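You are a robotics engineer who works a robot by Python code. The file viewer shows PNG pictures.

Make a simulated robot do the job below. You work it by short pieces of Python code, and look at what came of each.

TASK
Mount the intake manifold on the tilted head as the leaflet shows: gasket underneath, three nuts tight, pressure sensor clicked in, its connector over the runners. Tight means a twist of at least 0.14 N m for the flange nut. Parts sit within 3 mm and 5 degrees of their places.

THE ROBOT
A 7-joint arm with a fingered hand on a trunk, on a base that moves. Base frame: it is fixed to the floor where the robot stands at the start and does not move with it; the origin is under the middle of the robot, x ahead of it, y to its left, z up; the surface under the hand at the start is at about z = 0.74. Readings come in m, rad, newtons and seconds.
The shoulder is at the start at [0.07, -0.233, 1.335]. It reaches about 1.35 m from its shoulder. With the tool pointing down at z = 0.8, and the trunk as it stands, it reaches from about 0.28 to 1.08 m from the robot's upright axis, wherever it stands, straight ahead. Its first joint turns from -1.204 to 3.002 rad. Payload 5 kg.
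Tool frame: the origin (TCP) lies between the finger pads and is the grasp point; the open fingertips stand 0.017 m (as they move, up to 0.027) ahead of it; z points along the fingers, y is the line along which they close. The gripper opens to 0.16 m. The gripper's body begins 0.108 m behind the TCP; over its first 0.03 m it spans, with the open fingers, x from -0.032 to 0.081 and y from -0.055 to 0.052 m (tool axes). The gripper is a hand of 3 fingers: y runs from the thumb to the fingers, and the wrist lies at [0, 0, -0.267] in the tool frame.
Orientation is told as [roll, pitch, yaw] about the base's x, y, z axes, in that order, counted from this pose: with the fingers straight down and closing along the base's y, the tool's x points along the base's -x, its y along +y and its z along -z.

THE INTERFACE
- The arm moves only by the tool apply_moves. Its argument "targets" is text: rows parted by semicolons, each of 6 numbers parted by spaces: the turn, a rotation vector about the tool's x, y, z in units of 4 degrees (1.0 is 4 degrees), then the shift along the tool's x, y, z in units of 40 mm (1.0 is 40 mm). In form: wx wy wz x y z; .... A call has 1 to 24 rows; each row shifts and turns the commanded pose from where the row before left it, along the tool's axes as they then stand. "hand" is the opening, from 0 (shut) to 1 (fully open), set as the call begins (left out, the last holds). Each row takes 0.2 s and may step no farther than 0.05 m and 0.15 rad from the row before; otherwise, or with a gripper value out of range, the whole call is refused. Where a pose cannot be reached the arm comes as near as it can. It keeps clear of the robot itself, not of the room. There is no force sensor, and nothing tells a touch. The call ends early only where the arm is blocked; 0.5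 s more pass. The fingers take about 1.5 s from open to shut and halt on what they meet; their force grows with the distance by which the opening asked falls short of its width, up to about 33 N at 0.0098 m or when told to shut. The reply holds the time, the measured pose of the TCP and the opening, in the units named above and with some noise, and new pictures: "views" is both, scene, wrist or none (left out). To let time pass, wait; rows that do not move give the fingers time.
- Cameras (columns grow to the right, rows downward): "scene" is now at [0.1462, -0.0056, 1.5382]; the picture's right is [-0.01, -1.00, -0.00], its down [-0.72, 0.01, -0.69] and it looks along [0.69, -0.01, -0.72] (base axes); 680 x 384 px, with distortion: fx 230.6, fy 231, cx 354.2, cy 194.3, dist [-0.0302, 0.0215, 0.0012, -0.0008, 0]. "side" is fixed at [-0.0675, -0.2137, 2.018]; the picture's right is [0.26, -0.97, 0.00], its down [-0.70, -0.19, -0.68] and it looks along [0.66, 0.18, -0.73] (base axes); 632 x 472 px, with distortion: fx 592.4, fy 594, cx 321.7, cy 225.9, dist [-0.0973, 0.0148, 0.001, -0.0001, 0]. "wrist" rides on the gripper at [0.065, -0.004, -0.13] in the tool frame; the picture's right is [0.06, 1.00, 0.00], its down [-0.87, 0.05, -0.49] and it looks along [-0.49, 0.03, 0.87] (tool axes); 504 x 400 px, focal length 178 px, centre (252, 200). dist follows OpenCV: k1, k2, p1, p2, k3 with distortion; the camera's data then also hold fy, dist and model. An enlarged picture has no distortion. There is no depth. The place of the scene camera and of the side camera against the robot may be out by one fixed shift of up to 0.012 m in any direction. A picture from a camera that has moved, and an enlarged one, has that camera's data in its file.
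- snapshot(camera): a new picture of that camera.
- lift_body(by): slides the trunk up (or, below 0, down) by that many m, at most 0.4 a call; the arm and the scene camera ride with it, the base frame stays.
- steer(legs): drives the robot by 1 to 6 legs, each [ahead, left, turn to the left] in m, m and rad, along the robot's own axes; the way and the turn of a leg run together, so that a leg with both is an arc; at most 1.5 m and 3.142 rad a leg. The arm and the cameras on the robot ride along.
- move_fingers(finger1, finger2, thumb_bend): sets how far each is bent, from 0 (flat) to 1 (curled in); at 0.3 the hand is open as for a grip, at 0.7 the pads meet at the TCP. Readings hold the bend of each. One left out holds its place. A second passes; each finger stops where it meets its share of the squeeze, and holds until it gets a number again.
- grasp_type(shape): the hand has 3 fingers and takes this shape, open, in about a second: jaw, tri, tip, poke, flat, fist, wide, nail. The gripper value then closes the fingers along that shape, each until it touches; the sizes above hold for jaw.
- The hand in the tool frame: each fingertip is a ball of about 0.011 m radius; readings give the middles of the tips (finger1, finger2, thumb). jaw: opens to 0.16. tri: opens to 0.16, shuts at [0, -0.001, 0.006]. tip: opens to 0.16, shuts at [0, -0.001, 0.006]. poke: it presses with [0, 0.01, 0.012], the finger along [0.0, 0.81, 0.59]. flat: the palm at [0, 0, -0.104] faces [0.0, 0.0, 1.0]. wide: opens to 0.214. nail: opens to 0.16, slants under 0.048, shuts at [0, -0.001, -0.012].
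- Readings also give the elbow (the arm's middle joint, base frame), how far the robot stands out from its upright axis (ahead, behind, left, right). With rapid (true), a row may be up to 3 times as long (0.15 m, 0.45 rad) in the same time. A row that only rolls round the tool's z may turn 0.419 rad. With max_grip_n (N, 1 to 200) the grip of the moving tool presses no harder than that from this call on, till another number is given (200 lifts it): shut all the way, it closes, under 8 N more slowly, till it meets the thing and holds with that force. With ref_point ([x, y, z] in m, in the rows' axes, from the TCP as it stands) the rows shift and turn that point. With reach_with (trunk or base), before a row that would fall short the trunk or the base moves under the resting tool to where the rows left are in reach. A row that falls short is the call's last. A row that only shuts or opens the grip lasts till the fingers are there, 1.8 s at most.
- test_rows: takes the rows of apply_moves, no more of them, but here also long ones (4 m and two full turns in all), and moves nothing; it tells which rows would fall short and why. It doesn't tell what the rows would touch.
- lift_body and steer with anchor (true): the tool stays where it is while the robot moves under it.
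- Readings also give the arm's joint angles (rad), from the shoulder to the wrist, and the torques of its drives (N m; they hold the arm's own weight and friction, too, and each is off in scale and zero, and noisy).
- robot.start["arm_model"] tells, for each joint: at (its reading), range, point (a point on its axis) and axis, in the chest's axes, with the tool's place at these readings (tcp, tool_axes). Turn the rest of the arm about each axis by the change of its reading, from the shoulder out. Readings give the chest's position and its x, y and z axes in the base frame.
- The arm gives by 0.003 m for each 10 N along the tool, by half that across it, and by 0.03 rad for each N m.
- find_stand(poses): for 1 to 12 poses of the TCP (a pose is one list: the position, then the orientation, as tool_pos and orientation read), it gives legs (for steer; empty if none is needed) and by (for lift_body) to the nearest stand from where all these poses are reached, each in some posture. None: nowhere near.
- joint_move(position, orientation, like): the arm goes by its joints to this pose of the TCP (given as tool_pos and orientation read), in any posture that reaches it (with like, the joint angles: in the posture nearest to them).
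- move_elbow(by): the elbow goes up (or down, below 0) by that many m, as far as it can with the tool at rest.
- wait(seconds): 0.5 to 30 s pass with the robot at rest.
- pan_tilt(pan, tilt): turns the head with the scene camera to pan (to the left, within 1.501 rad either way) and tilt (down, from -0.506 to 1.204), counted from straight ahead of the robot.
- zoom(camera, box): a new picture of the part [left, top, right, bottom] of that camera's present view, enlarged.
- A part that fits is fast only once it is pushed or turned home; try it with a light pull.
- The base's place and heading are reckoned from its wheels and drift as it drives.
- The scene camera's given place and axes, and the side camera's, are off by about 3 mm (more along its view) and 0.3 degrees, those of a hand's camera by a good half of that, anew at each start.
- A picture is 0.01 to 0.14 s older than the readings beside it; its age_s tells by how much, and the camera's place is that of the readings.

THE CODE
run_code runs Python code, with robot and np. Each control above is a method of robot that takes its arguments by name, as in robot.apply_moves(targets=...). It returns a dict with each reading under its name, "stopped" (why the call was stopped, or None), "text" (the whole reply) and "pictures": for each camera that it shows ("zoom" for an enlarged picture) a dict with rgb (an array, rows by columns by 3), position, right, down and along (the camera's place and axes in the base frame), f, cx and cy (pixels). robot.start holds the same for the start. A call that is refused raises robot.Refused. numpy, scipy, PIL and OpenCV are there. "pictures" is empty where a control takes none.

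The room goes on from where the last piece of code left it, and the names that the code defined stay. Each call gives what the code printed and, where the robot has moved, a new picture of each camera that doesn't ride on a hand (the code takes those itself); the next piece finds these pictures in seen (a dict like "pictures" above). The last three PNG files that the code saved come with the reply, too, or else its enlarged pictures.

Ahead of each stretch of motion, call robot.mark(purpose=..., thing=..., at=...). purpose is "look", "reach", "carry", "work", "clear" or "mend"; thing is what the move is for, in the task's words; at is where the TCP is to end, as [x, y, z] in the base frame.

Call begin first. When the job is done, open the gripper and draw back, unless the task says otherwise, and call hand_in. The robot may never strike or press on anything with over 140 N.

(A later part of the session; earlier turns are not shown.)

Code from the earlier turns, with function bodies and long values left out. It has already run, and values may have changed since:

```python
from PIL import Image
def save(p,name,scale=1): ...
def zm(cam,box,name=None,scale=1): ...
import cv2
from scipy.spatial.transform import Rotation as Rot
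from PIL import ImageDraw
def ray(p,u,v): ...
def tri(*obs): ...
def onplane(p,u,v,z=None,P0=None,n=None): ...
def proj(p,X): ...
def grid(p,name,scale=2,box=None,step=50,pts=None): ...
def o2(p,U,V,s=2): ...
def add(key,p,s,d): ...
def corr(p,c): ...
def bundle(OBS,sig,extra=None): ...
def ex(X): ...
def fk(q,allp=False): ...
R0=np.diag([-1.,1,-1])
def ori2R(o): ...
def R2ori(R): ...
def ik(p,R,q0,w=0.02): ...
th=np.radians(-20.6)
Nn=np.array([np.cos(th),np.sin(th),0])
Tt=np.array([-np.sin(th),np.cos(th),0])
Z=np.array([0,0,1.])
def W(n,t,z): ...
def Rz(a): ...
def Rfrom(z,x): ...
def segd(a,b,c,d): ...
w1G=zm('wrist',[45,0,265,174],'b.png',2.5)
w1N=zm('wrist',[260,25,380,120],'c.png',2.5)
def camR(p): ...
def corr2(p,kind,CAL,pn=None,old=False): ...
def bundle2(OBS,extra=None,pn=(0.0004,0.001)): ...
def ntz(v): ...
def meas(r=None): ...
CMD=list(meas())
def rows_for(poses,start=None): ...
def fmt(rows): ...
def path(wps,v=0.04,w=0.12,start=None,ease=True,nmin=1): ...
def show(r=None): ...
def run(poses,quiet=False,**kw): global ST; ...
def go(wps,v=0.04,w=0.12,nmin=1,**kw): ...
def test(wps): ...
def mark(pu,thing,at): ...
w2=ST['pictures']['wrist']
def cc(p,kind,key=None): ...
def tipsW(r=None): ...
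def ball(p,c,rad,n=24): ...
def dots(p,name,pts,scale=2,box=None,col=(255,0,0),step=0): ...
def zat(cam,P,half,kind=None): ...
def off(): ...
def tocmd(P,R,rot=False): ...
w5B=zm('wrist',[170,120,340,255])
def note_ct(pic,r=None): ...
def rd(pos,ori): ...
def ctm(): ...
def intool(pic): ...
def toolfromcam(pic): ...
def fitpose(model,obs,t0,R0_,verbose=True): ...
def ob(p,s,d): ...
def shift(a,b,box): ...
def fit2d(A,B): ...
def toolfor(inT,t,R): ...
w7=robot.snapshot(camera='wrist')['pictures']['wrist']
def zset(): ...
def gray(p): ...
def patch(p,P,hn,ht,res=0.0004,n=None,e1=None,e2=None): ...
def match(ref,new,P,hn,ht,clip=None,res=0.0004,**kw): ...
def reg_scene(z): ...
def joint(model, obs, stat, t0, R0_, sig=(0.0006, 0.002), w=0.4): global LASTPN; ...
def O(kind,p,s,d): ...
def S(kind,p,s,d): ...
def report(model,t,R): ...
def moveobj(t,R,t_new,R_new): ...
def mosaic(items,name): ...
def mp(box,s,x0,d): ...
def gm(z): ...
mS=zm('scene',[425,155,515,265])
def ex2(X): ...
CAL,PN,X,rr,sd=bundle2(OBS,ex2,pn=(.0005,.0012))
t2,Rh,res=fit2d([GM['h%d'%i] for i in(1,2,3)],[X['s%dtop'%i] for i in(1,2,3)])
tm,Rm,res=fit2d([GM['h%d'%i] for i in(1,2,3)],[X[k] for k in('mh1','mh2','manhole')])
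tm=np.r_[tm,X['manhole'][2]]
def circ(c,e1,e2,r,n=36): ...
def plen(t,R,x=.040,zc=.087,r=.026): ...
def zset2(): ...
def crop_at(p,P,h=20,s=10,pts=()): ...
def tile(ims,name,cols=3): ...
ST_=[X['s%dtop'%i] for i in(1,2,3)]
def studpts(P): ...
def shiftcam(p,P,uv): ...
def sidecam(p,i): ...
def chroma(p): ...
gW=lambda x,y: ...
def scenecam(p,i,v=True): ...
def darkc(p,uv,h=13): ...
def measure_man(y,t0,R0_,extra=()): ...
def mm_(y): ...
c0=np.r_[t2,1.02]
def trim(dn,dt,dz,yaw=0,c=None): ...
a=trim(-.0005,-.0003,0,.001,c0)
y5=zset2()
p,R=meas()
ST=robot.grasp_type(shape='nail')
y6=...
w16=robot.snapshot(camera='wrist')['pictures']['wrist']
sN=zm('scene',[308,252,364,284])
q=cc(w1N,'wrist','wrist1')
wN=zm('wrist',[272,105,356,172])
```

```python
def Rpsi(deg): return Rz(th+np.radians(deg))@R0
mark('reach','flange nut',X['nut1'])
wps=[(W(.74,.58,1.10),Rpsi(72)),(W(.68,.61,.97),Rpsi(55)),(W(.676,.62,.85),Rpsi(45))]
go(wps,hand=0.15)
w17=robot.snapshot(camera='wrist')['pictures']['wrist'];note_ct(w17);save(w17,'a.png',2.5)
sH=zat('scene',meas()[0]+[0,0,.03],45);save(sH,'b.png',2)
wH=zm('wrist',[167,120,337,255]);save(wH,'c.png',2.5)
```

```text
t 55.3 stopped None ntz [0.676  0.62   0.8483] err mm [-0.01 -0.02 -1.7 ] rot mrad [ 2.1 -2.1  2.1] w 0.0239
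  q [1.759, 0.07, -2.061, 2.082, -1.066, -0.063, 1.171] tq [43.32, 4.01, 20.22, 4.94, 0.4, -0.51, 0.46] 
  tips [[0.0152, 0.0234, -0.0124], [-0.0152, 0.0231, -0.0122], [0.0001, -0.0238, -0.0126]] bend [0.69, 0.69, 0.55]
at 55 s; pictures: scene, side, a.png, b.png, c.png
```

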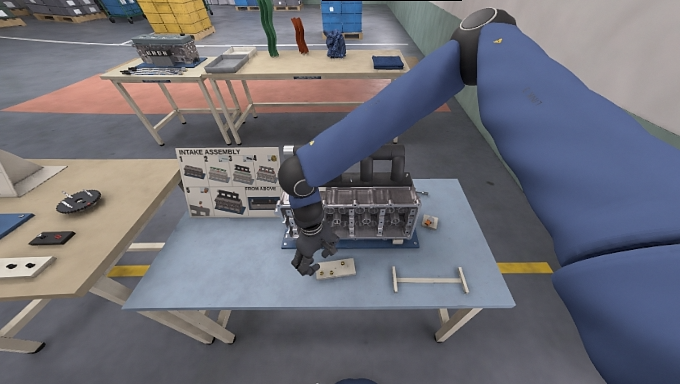

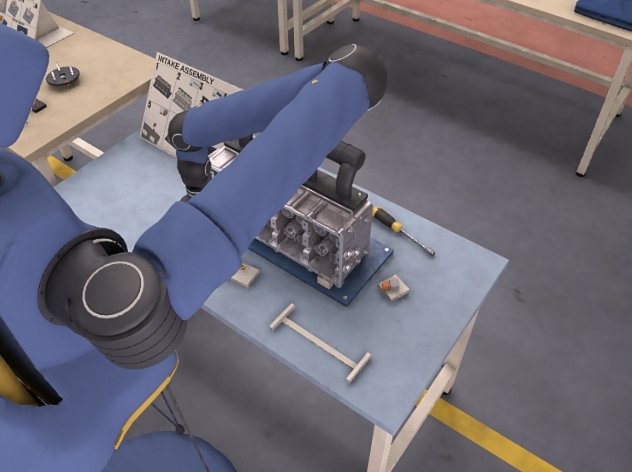

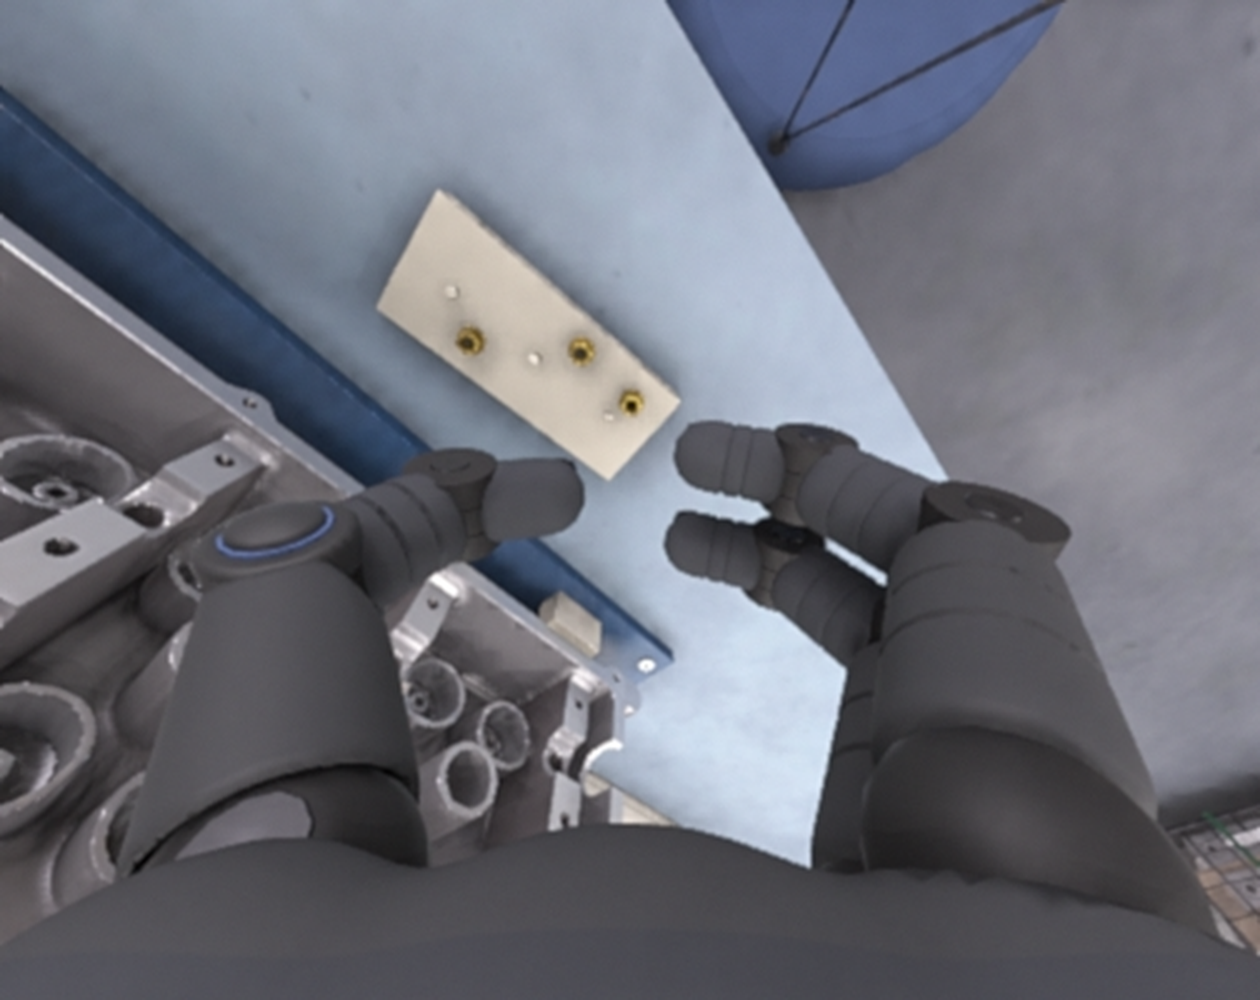

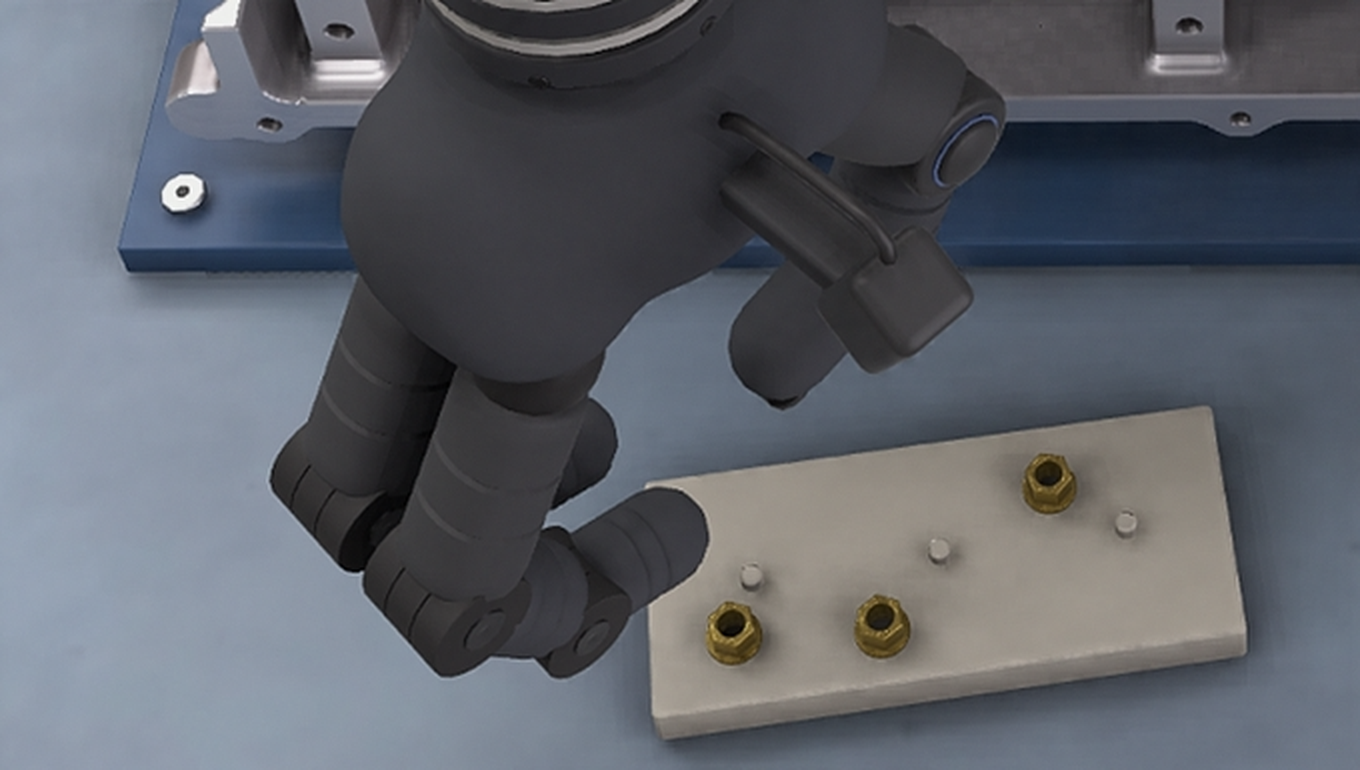

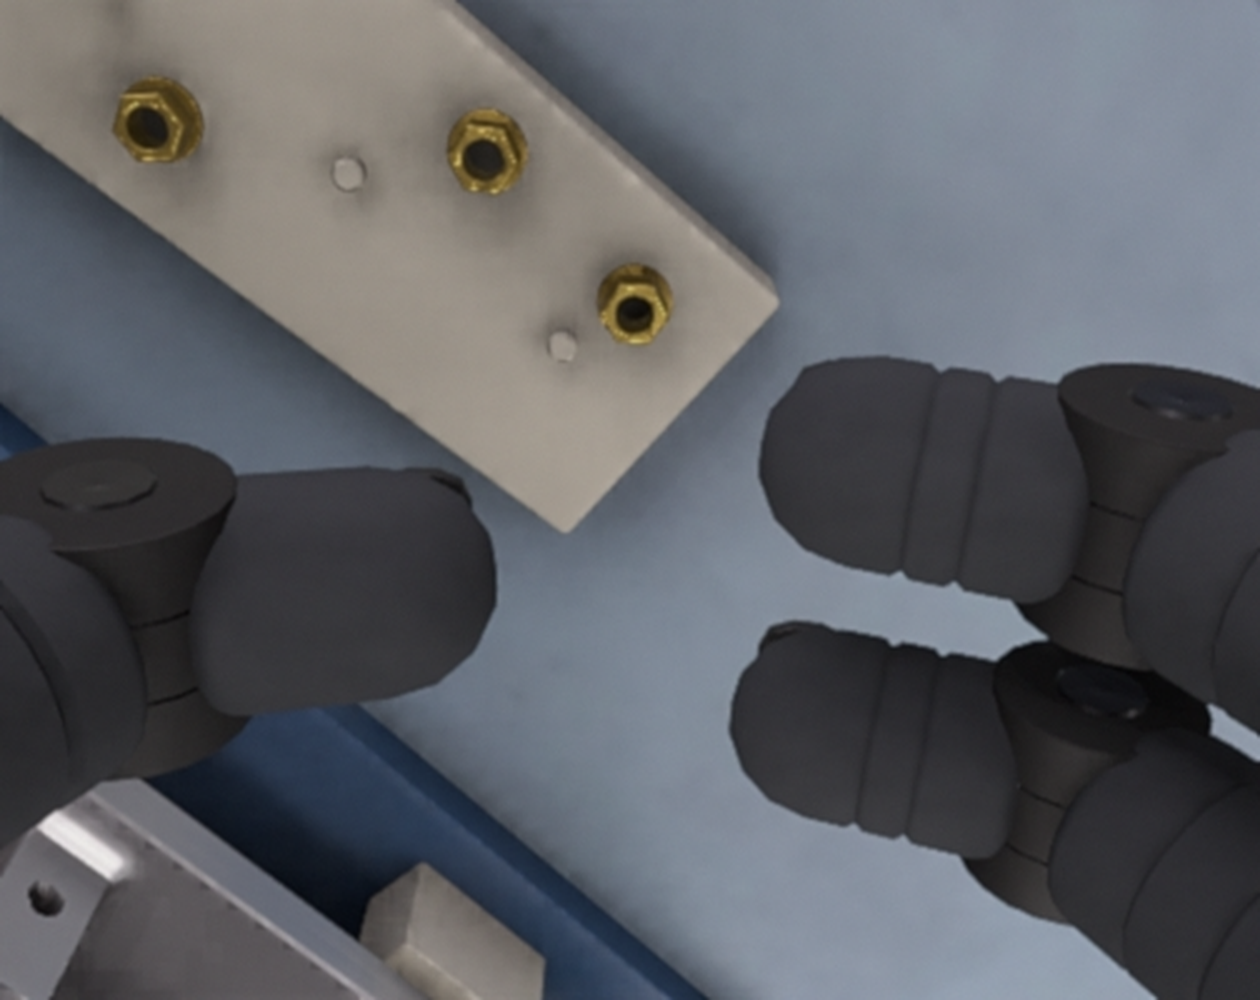

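```python
p,R=toolfromcam(w17)
def tl(*o): 
    P,e=tri(*o);return np.round(R.T@(P-p)*1e3,1),np.round(e*1e3,1)
a=cc(wH,'wrist');b=cc(w17,'wrist')
print('f1 distal',*tl(o2(a,1181,399,2.5),o2(sH,592,640)))
print('f1 mid',*tl(o2(b,995,508,2.5),o2(sH,485,630)))
print('th mid',*tl(o2(b,275,530,2.5),o2(sH,966,150)))
def onx(pic,U,V,s,x): return np.round(onplane(intool(pic),(U+.5)/s-.5,(V+.5)/s-.5,P0=np.array([x,0,0.]),n=np.array([1.,0,0]))*1e3,1)
print('nail shape: f1 distal',onx(wH,1181,399,2.5,.027),'f1 mid',onx(w17,995,508,2.5,.029),'th distal',onx(wH,98,482,2.5,.0135),'th mid',onx(w17,275,530,2.5,.016))
print('jaw 38: f1 distal',onx(w5B,908,297,2,.027),'th distal',onx(w5B,140,386,2,.0135),'f1 mid',onx(w7,757,397,2,.029),'th mid',onx(w7,254,420,2,.016))
print('jaw 73: f1 distal',onx(w2,857,433,2.5,.027),'th distal',onx(w2,428,465,2.5,.0135),'f1 mid',onx(w2,998,508,2.5,.029),'th mid',onx(w2,261,532,2.5,.016))
wT=zm('wrist',[205,165,289,232]);T=np.array(ST['fingertips']);q=intool(wT);dots(q,'a.png',sum([ball(q,c,.011) for c in T],[]),2.5)
q=zat('scene',tipsW()[2],20);dots(q,'b.png',sum([ball(q,c,.011) for c in tipsW()],[]),2)
```

```text
f1 distal [ 26.9  46.6 -21.9] [0.3 0.3]
f1 mid [ 27.8  66.7 -58.3] [0.2 0.2]
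th mid [ 14.4 -69.1 -57.9] [0.3 0.3]
nail shape: f1 distal [ 27.   46.2 -23. ] f1 mid [ 29.   64.1 -61.1] th distal [ 13.5 -47.7 -23.2] th mid [ 16.  -66.5 -60.7]
jaw 38: f1 distal [ 27.   46.6 -16.1] th distal [ 13.5 -39.2 -22.2] f1 mid [ 29.   57.5 -57.5] th mid [ 16.  -60.1 -58.4]
jaw 73: f1 distal [ 27.   58.3 -19.5] th distal [ 13.5 -52.9 -25. ] f1 mid [ 29.   64.7 -61. ] th mid [ 16.  -68.5 -61.5]
at 55 s; pictures: a.png, b.png
```

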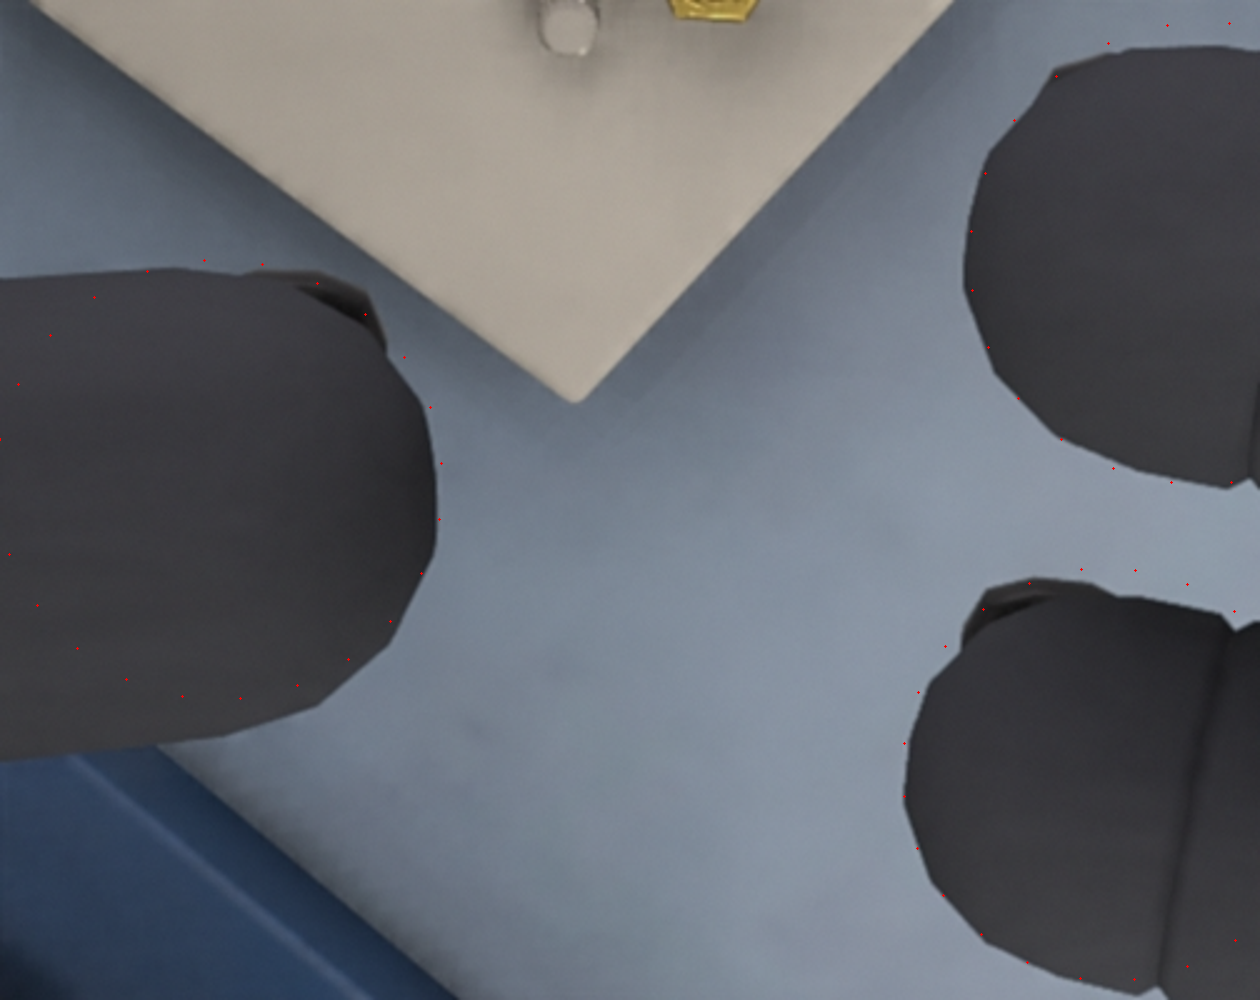

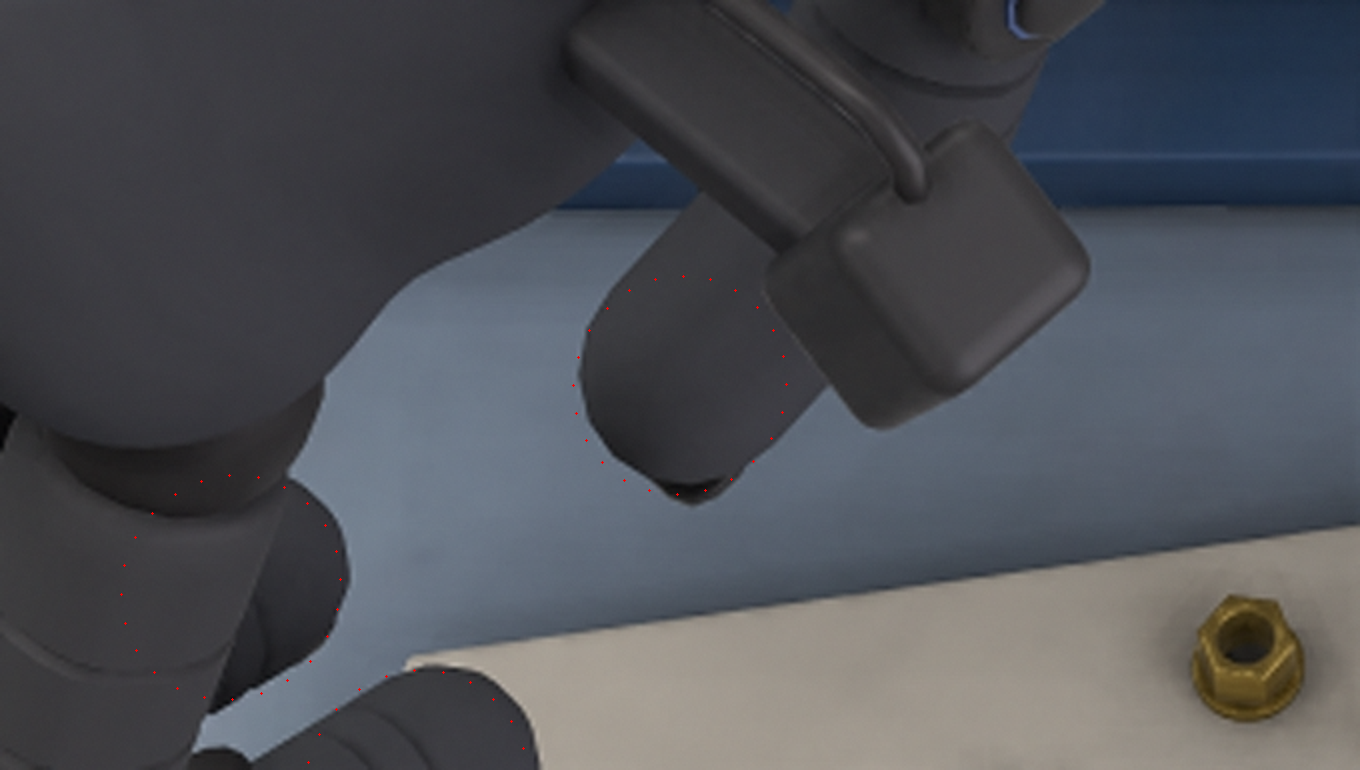

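```python
RY=[.1575,.049,-.059,-.1655]
def runner_axis(s,x0=0.0):
    P0=np.array([x0,0.]);P1=np.array([x0,.035]);P2=np.array([x0+.008,.068]);P3=np.array([.036,.083])
    return (1-s)**3*P0+3*(1-s)**2*s*P1+3*(1-s)*s*s*P2+s**3*P3
def runner_pts(a=.022,b=.0155,ns=12,nc=24):
    out=[]
    for y in RY:
        for s in np.linspace(0,.9,ns):
            c=runner_axis(s);d=runner_axis(s+.01)-c;d/=np.linalg.norm(d);nrm=np.array([d[1],-d[0]])
            for t in np.linspace(0,2*np.pi,nc,endpoint=False): q=c+nrm*b*np.cos(t);out.append([q[0],y+a*np.sin(t),q[1]])
    return np.array(out)
RP=runner_pts(ns=6)
dots(cc(mS,'scene','scene11'),'a.png',[tm+Rm@v for v in RP],3,box=(200,10,460,380))
TMF=np.r_[t2,0.9958]
dots(cc(y6['all'],'scene'),'b.png',[TMF+Rh@v for v in RP],3,box=(100,160,560,360))
dots(cc(w1G,'wrist','wrist1'),'c.png',[tm+Rm@v for v in RP],4,box=(0,130,220,400))
```

```text
at 55 s; pictures: a.png, b.png, c.png
```

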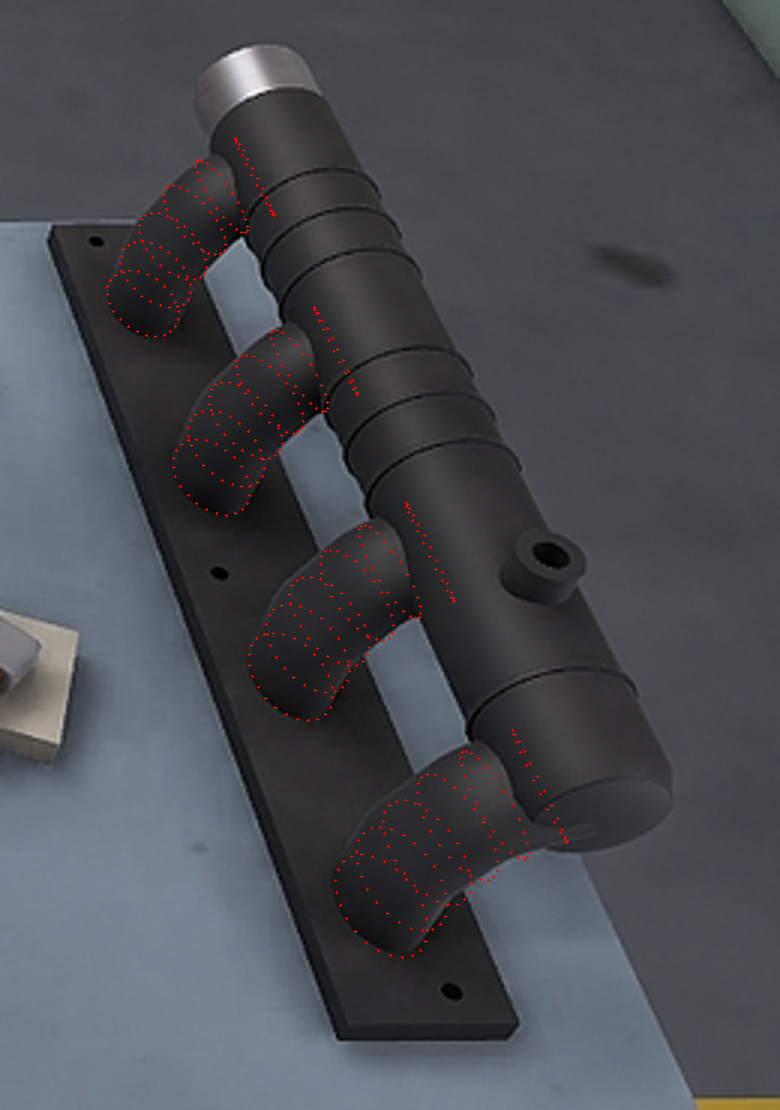

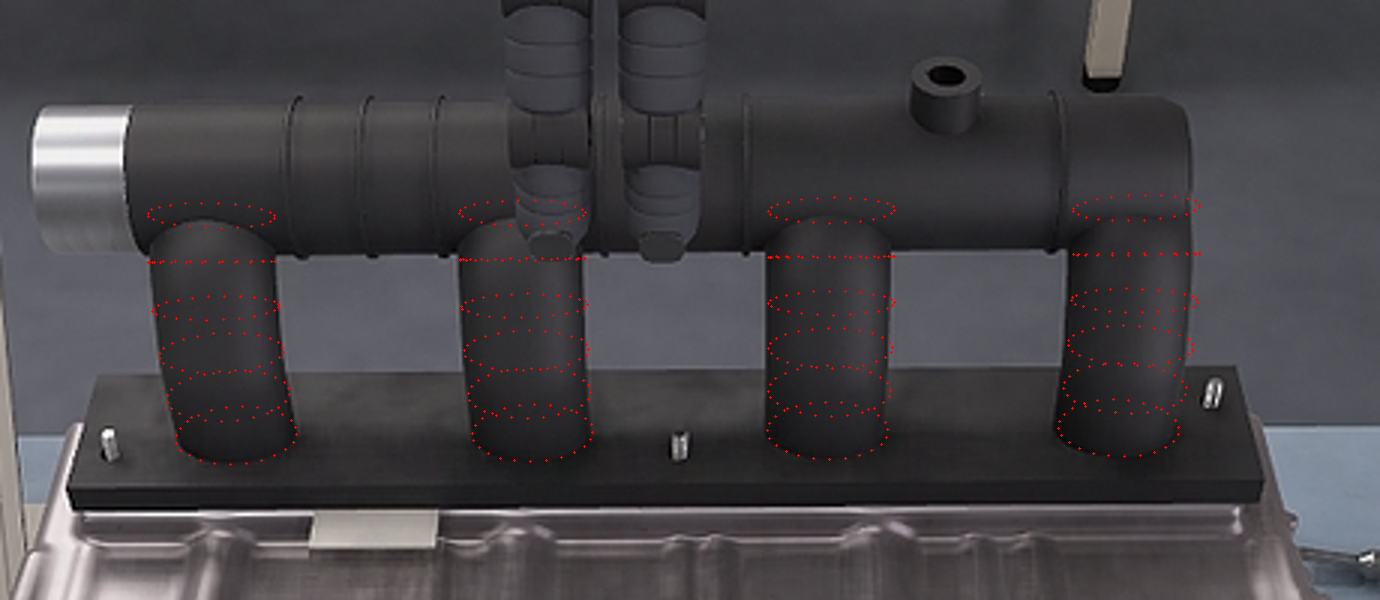

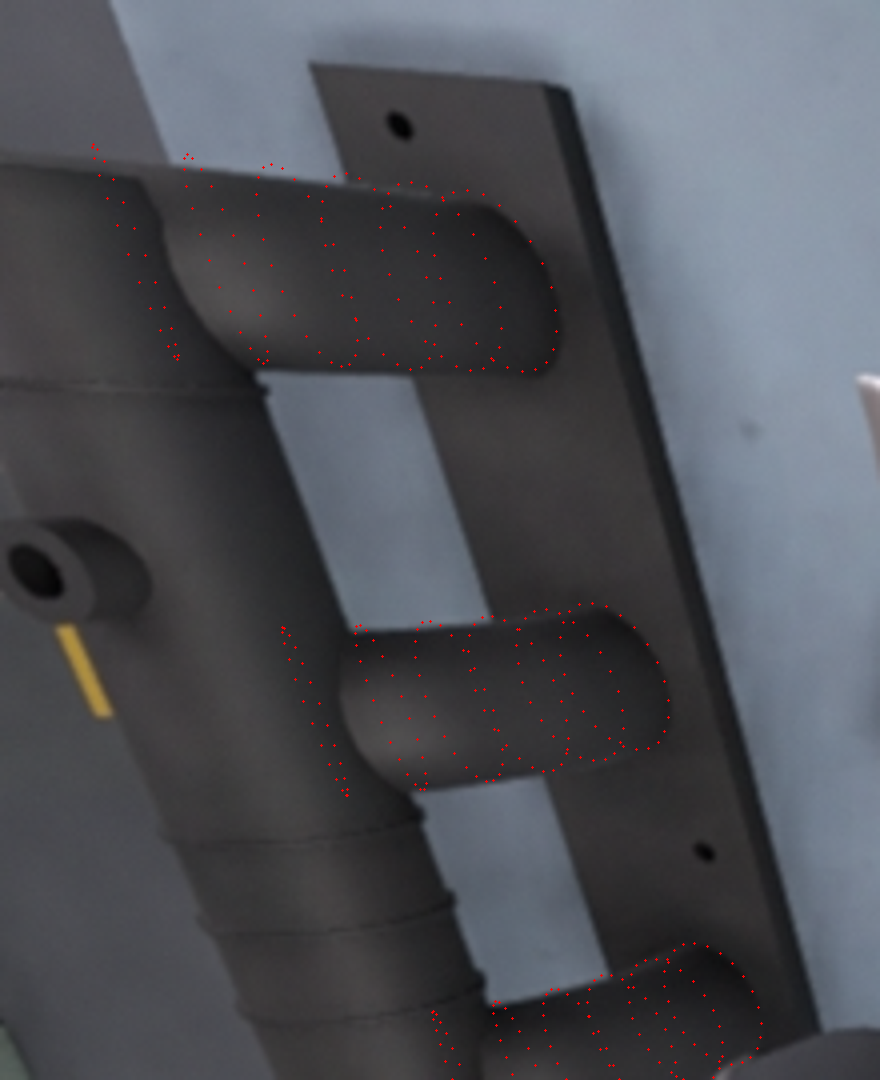

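```python
from scipy.spatial import cKDTree
RY=[.1575,.049,-.059,-.164]
def surf():
    P=[runner_pts(ns=45,nc=60)]
    yy,aa=np.meshgrid(np.arange(-.184,.213,.002),np.linspace(0,2*np.pi,80));P.append(np.c_[.0407+.0265*np.cos(aa).ravel(),yy.ravel(),.085+.0265*np.sin(aa).ravel()])
    rr_,aa=np.meshgrid(np.arange(0,.026,.002),np.linspace(0,2*np.pi,60))
    for y in(-.184,.213): P.append(np.c_[.0407+(rr_*np.cos(aa)).ravel(),np.full(aa.size,y),.085+(rr_*np.sin(aa)).ravel()])
    zz,aa=np.meshgrid(np.arange(.11,.124,.002),np.linspace(0,2*np.pi,30));P.append(np.c_[.0407+.011*np.cos(aa).ravel(),-.098+.011*np.sin(aa).ravel(),zz.ravel()])
    xx,yy=np.meshgrid(np.arange(-.029,.033,.002),np.arange(-.214,.215,.002));P.append(np.c_[xx.ravel(),yy.ravel(),0*xx.ravel()])
    xx,yy=np.meshgrid(np.arange(-.11,.045,.003),np.arange(-.235,.24,.003));P.append(np.c_[xx.ravel(),yy.ravel(),np.where(xx.ravel()<-.088,-.009,-.02)])
    return np.vstack(P)
KD=cKDTree(surf())
def hand_spheres(f1,f2,thumb):
    S_=[]
    def chain(x,pts,rs,sg):
        pts=[np.array([x,sg*a,b]) for a,b in pts]
        for i in range(3):
            for s in np.linspace(0,1,7 if i else 5): S_.append(np.r_[pts[i]*(1-s)+pts[i+1]*s,rs[i]*(1-s)+rs[i+1]*s-(0 if s in(0,1) else .7)])
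        for i in(1,2):
            for d in(-3.5,3.5): S_.append(np.r_[pts[i]+[d,0,0],rs[i]])
    chain(15,f1,[11,11.5,13,13.5],1);chain(-15,f2,[11,11.5,13,13.5],1);chain(0,thumb,[11,12.5,15.5,16],-1)
    for x in(-15,0,15):
        for y in(-36,-18,0,18,36):
            for z in(-124,-146): S_.append([x,y,z,21])
    S_+=[[68,-4,-133,20],[48,-4,-133,14],[-38,0,-135,16]]+[[0,0,z,38] for z in(-190,-225,-260)]
    return np.array(S_,float)/1e3
NAILG=[(13.2,-12.4),(37,-20),(60,-55),(42,-105)]
HS=hand_spheres(NAILG,NAILG,NAILG)
def clear(HS,p,R):
    c=(p+HS[:,:3]@R.T-TMF)@Rh;d=KD.query(c)[0]-HS[:,3];return d.min()
def Rtilt(psi,ax_deg,tilt): 
    a=np.radians(ax_deg);dirn=Nn*np.cos(a)+Tt*np.sin(a)   # direction the wrist leans to
    return Rot.from_rotvec(np.cross(Z,dirn)*np.radians(tilt)).as_matrix()@Rpsi(psi)
for i in range(3):
    for tilt in(0,10,20,35,50,65,80):
        best=[]
        for sx in(1,-1):
            for psi in range(-180,180,5):
                for ax in (range(0,360,15) if tilt else [0]):
                    R=Rtilt(psi,ax,tilt)
                    pl=R@np.array([sx*.5,.866,0])
                    if abs(pl[2])>np.sin(np.radians(20)): continue
                    p=ST_[i]+[0,0,.009]-R@[sx*.0075,0,-.0124]
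                    best.append((round(clear(HS,p,R)*1e3,1),sx,psi,ax))
        best.sort(reverse=True);print(i+1,tilt,best[:5])
```

```text
1 0 [(np.float64(8.1), -1, -30, 0), (np.float64(6.6), -1, -35, 0), (np.float64(5.1), -1, -25, 0), (np.float64(3.5), -1, -40, 0), (np.float64(2.5), 1, 130, 0)]
1 10 [(np.float64(7.8), -1, -50, 105), (np.float64(7.6), -1, -50, 90), (np.float64(7.5), -1, -45, 105), (np.float64(7.4), -1, -45, 120), (np.float64(7.4), -1, -45, 90)]
1 20 [(np.float64(5.2), -1, -60, 120), (np.float64(5.1), -1, -50, 135), (np.float64(4.8), -1, -40, 150), (np.float64(4.8), -1, -55, 135), (np.float64(4.8), -1, -55, 120)]
1 35 [(np.float64(3.9), 1, -50, 135), (np.float64(3.2), 1, -55, 120), (np.float64(3.0), 1, -45, 135), (np.float64(2.2), 1, -40, 135), (np.float64(2.1), 1, -45, 150)]
1 50 [(np.float64(4.6), -1, 95, 75), (np.float64(4.3), -1, 105, 90), (np.float64(4.2), -1, 100, 90), (np.float64(4.0), -1, 90, 75), (np.float64(3.3), 1, -50, 135)]
1 65 [(np.float64(4.6), -1, 120, 105), (np.float64(4.6), -1, 105, 90), (np.float64(4.6), -1, 90, 75), (np.float64(4.0), 1, -50, 150), (np.float64(3.7), 1, -45, 150)]
1 80 [(np.float64(6.8), -1, 160, 135), (np.float64(5.6), -1, 155, 135), (np.float64(5.2), -1, 170, 150), (np.float64(5.0), -1, 175, 150), (np.float64(4.9), -1, 165, 135)]
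2 0 [(np.float64(-10.1), 1, -170, 0), (np.float64(-10.3), -1, -10, 0), (np.float64(-10.6), 1, -130, 0), (np.float64(-10.6), 1, -160, 0), (np.float64(-10.6), -1, -20, 0)]
2 10 [(np.float64(-9.7), -1, 10, 120), (np.float64(-9.8), 1, 175, 180), (np.float64(-9.8), 1, 170, 240), (np.float64(-9.8), 1, -75, 60), (np.float64(-9.8), 1, -170, 270)]
2 20 [(np.float64(-8.3), -1, 20, 120), (np.float64(-8.4), -1, 5, 225), (np.float64(-8.5), 1, 160, 240), (np.float64(-8.5), -1, 20, 105), (np.float64(-8.6), 1, 175, 135)]
2 35 [(np.float64(-5.0), -1, 25, 150), (np.float64(-5.2), 1, 155, 210), (np.float64(-5.3), 1, -25, 210), (np.float64(-5.5), -1, 30, 150), (np.float64(-5.5), -1, -155, 150)]
2 50 [(np.float64(-5.0), 1, -25, 195), (np.float64(-5.2), -1, -155, 165), (np.float64(-6.0), -1, -110, 195), (np.float64(-6.1), 1, -70, 165), (np.float64(-6.3), 1, -30, 195)]
2 65 [(np.float64(-3.8), -1, -160, 180), (np.float64(-4.1), 1, -15, 180), (np.float64(-4.1), 1, -20, 180), (np.float64(-4.1), -1, -155, 180), (np.float64(-4.1), -1, -165, 180)]
2 80 [(np.float64(-3.0), 1, -20, 180), (np.float64(-3.2), -1, -160, 180), (np.float64(-3.3), 1, -10, 180), (np.float64(-3.3), 1, -15, 180), (np.float64(-3.5), -1, -165, 180)]
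3 0 [(np.float64(5.0), 1, -110, 0), (np.float64(3.9), 1, -105, 0), (np.float64(3.7), 1, -115, 0), (np.float64(3.0), 1, -100, 0), (np.float64(1.0), 1, -120, 0)]
3 10 [(np.float64(8.1), 1, -105, 285), (np.float64(7.7), 1, -100, 300), (np.float64(7.7), 1, -100, 285), (np.float64(7.5), 1, -105, 270), (np.float64(7.4), 1, -105, 300)]
3 20 [(np.float64(5.4), 1, -115, 300), (np.float64(5.3), 1, -105, 315), (np.float64(5.2), 1, -110, 255), (np.float64(5.1), 1, -105, 255), (np.float64(5.1), 1, -110, 315)]
3 35 [(np.float64(1.6), -1, 130, 315), (np.float64(1.4), 1, -110, 315), (np.float64(1.3), 1, -115, 240), (np.float64(1.2), 1, -125, 300), (np.float64(1.2), -1, 115, 300)]
3 50 [(np.float64(1.3), 1, 125, 315), (np.float64(0.6), 1, 130, 315), (np.float64(0.5), -1, 155, 135), (np.float64(0.1), -1, -85, 270), (np.float64(-0.5), 1, 130, 330)]
3 65 [(np.float64(2.5), 1, 125, 315), (np.float64(2.2), 1, 120, 315), (np.float64(2.0), -1, 145, 135), (np.float64(1.7), -1, 150, 135), (np.float64(1.0), -1, 155, 135)]
3 80 [(np.float64(4.5), 1, 115, 315), (np.float64(4.2), 1, 105, 300), (np.float64(4.1), 1, 120, 315), (np.float64(3.1), 1, 125, 315), (np.float64(3.1), 1, 110, 315)]
at 55 s; pictures: none, as the robot has not moved
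```

```python
JF=[(13.2,6),(34,-12),(52,-53),(42,-105)];JI=[(11,6),(32.5,-11),(51,-52),(42,-105)];JT=[(13.2,5),(28,-18.5),(52,-54),(42,-105)]
def HSj(sx): return hand_spheres(JF if sx>0 else JI,JI if sx>0 else JF,JT)
def Rlean(sx,phi,alpha,dy=26.4):
    # pinch line level; the wrist leans by alpha towards heading phi (deg from +n); idle finger on the upper side
    u=np.array([sx*15.,dy,0]);u/=np.linalg.norm(u);w=np.array([-sx*u[1],abs(u[0]),0]);up=np.array([0,0,-1.])
    a=np.radians(phi);h=Nn*np.cos(a)+Tt*np.sin(a);al=np.radians(alpha)
    UP=Z*np.cos(al)+h*np.sin(al);Wv=-h*np.cos(al)+Z*np.sin(al)
    A=np.c_[w,up,np.cross(w,up)];B=np.c_[Wv,UP,np.cross(Wv,UP)];return B@A.T
PIN=lambda sx: np.array([sx*.0075,0,.0055])
for i in range(3):
    for alpha in(0,20,30,40,50,55,60,70):
        out=[]
        for sx in(1,-1):
            b=max((clear(HSj(sx),ST_[i]+[0,0,.009]-Rlean(sx,phi,alpha)@PIN(sx),Rlean(sx,phi,alpha))*1e3,phi) for phi in range(0,360,5));out.append((sx,round(b[0],1),b[1]))
        print(i+1,alpha,out)
for alpha in(0,20,30,40,50,55,60,70):
    R=Rlean(1,180,alpha);H=HSj(1);c=(H[:,:3]-PIN(1))@R.T;low=c[:,2]-H[:,3];near=np.linalg.norm(c[:,:2],axis=1)<.05
    nails=[R@(np.array([x,y,z])/1e3-PIN(1)) for x0,y,z in((15,12.1,19.7),(0,-16.1,18.4)) for x in(x0-5,x0+5)]
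    print(alpha,'lowest near',round(low[near].min()*1e3,1),'all',round(low.min()*1e3,1),'nails',np.round([a[2]*1e3 for a in nails],1))
```

```text
1 0 [(1, np.float64(3.6), 335), (-1, np.float64(7.6), 295)]
1 20 [(1, np.float64(-0.5), 175), (-1, np.float64(-5.2), 80)]
1 30 [(1, np.float64(0.5), 170), (-1, np.float64(-2.2), 75)]
1 40 [(1, np.float64(2.2), 160), (-1, np.float64(0.7), 70)]
1 50 [(1, np.float64(2.8), 160), (-1, np.float64(3.6), 65)]
1 55 [(1, np.float64(2.8), 160), (-1, np.float64(4.1), 65)]
1 60 [(1, np.float64(3.6), 155), (-1, np.float64(4.3), 70)]
1 70 [(1, np.float64(5.3), 150), (-1, np.float64(6.6), 140)]
2 0 [(1, np.float64(-7.1), 15), (-1, np.float64(-7.1), 345)]
2 20 [(1, np.float64(-6.4), 190), (-1, np.float64(-6.2), 170)]
2 30 [(1, np.float64(-1.2), 190), (-1, np.float64(-1.1), 170)]
2 40 [(1, np.float64(1.7), 195), (-1, np.float64(1.9), 165)]
2 50 [(1, np.float64(5.7), 190), (-1, np.float64(5.9), 170)]
2 55 [(1, np.float64(7.6), 190), (-1, np.float64(7.3), 170)]
2 60 [(1, np.float64(7.7), 190), (-1, np.float64(7.4), 170)]
2 70 [(1, np.float64(6.7), 185), (-1, np.float64(6.7), 175)]
3 0 [(1, np.float64(6.9), 105), (-1, np.float64(-1.9), 65)]
3 20 [(1, np.float64(-8.2), 325), (-1, np.float64(-4.1), 235)]
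3 30 [(1, np.float64(-3.9), 340), (-1, np.float64(-4.0), 235)]
3 40 [(1, np.float64(-2.1), 340), (-1, np.float64(-3.0), 240)]
3 50 [(1, np.float64(-1.8), 340), (-1, np.float64(-3.2), 240)]
3 55 [(1, np.float64(-1.5), 340), (-1, np.float64(-3.1), 240)]
3 60 [(1, np.float64(-1.2), 340), (-1, np.float64(-2.8), 240)]
3 70 [(1, np.float64(-0.8), 335), (-1, np.float64(-1.8), 245)]
0 lowest near -11.5 all -11.5 nails [-14.2 -14.2 -12.9 -12.9]
20 lowest near -11.5 all -11.5 nails [-12.  -15.  -11.1 -14.1]
30 lowest near -11.4 all -11.4 nails [-10.4 -14.7  -9.7 -14.1]
40 lowest near -11.4 all -11.4 nails [ -8.4 -14.   -8.  -13.6]
50 lowest near -11.3 all -11.3 nails [ -6.2 -12.9  -6.1 -12.7]
55 lowest near -11.3 all -11.3 nails [ -5.  -12.2  -5.  -12.1]
60 lowest near -11.2 all -11.2 nails [ -3.8 -11.3  -3.9 -11.5]
70 lowest near -14.0 all -23.9 nails [-1.3 -9.5 -1.7 -9.8]
at 55 s; pictures: none, as the robot has not moved
```

```python
wN2=zm('wrist',[165,95,285,190])
def rect(p,P,half=.012,px=400,name=None):
    a=np.linspace(-half,half,px);A,B=np.meshgrid(a,a)
    uv=proj(p,(P-A[...,None]*Tt-B[...,None]*Nn).reshape(-1,3)).reshape(px,px,2).astype(np.float32)
    im=Image.fromarray(cv2.remap(p['rgb'],uv[...,0],uv[...,1],cv2.INTER_CUBIC));d=ImageDraw.Draw(im);c=(px-1)/2
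    d.line([c-5,c,c+5,c],fill=(255,0,0));d.line([c,c-5,c,c+5],fill=(255,0,0));return im
q=cc(wN2,'wrist');q2=cc(sN,'scene')
tile([rect(q,X['nut%d'%i]) for i in(1,2,3)]+[rect(q2,X['nut%d'%i]) for i in(1,2,3)],'a.png')
```

```text
at 55 s; pictures: a.png
```

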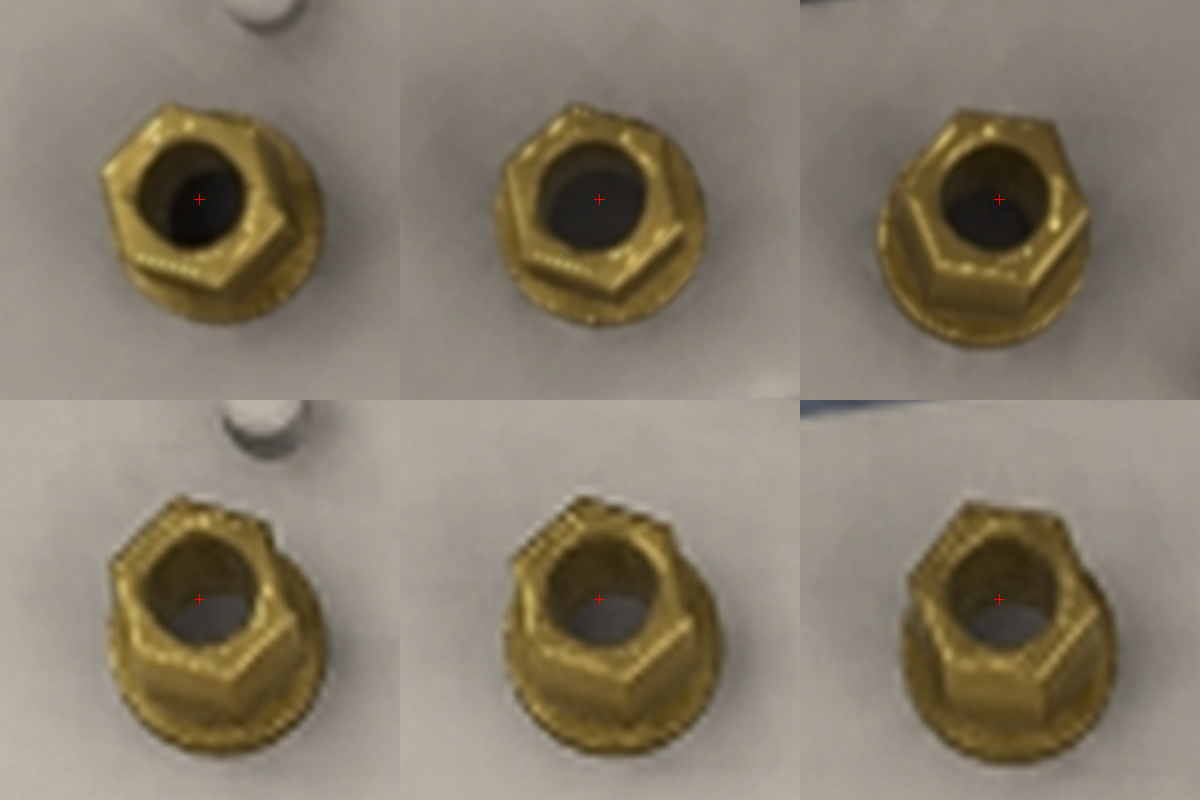

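```python
X['nut1']=X['nut1']+W(.0002,.0003,0)
Rn=Rpsi(-15);PINn=np.array([-.0075,-.0003,0])
Pn=np.r_[X['nut1'][:2],0.7562]-Rn@PINn
mark('reach','flange nut',Pn)
go([(Pn+[0,0,.035],Rpsi(-5)),(Pn+[0,0,.012],Rn)],v=.025,hand=0.085)
def wz(name='a.png',pts=None,box=(205,160,297,233),s=2.5):
    z=zm('wrist',list(box));note_ct(z)
    if name: dots(cc(z,'wrist'),name,pts or [],s)
    return z
def nutpts(P,a0=0): return circ(P,Nn,Tt,.0033,16)+circ(P-[0,0,.0087],Nn,Tt,.0069,24)
w18=wz(pts=nutpts(X['nut1']))
q=zat('scene',X['nut1'],28);dots(q,'b.png',nutpts(X['nut1'])+sum([ball(q,c,.011) for c in tipsW()],[]))
```

```text
t 57.8 stopped None ntz [0.6684 0.6256 0.7694] err mm [-0.67  1.05  1.2 ] rot mrad [ 4.8 -1.3 -0.7] w 0.0137
  q [1.573, 0.072, -2.056, 1.995, -1.122, -0.197, 2.149] tq [44.75, 0.11, 21.99, 7.58, 0.25, -0.5, 0.31] 
  tips [[0.0142, 0.0165, -0.0125], [-0.0145, 0.0175, -0.0109], [0.0005, -0.0193, -0.0135]] bend [0.72, 0.72, 0.57]
at 58 s; pictures: scene, side, a.png, b.png
```

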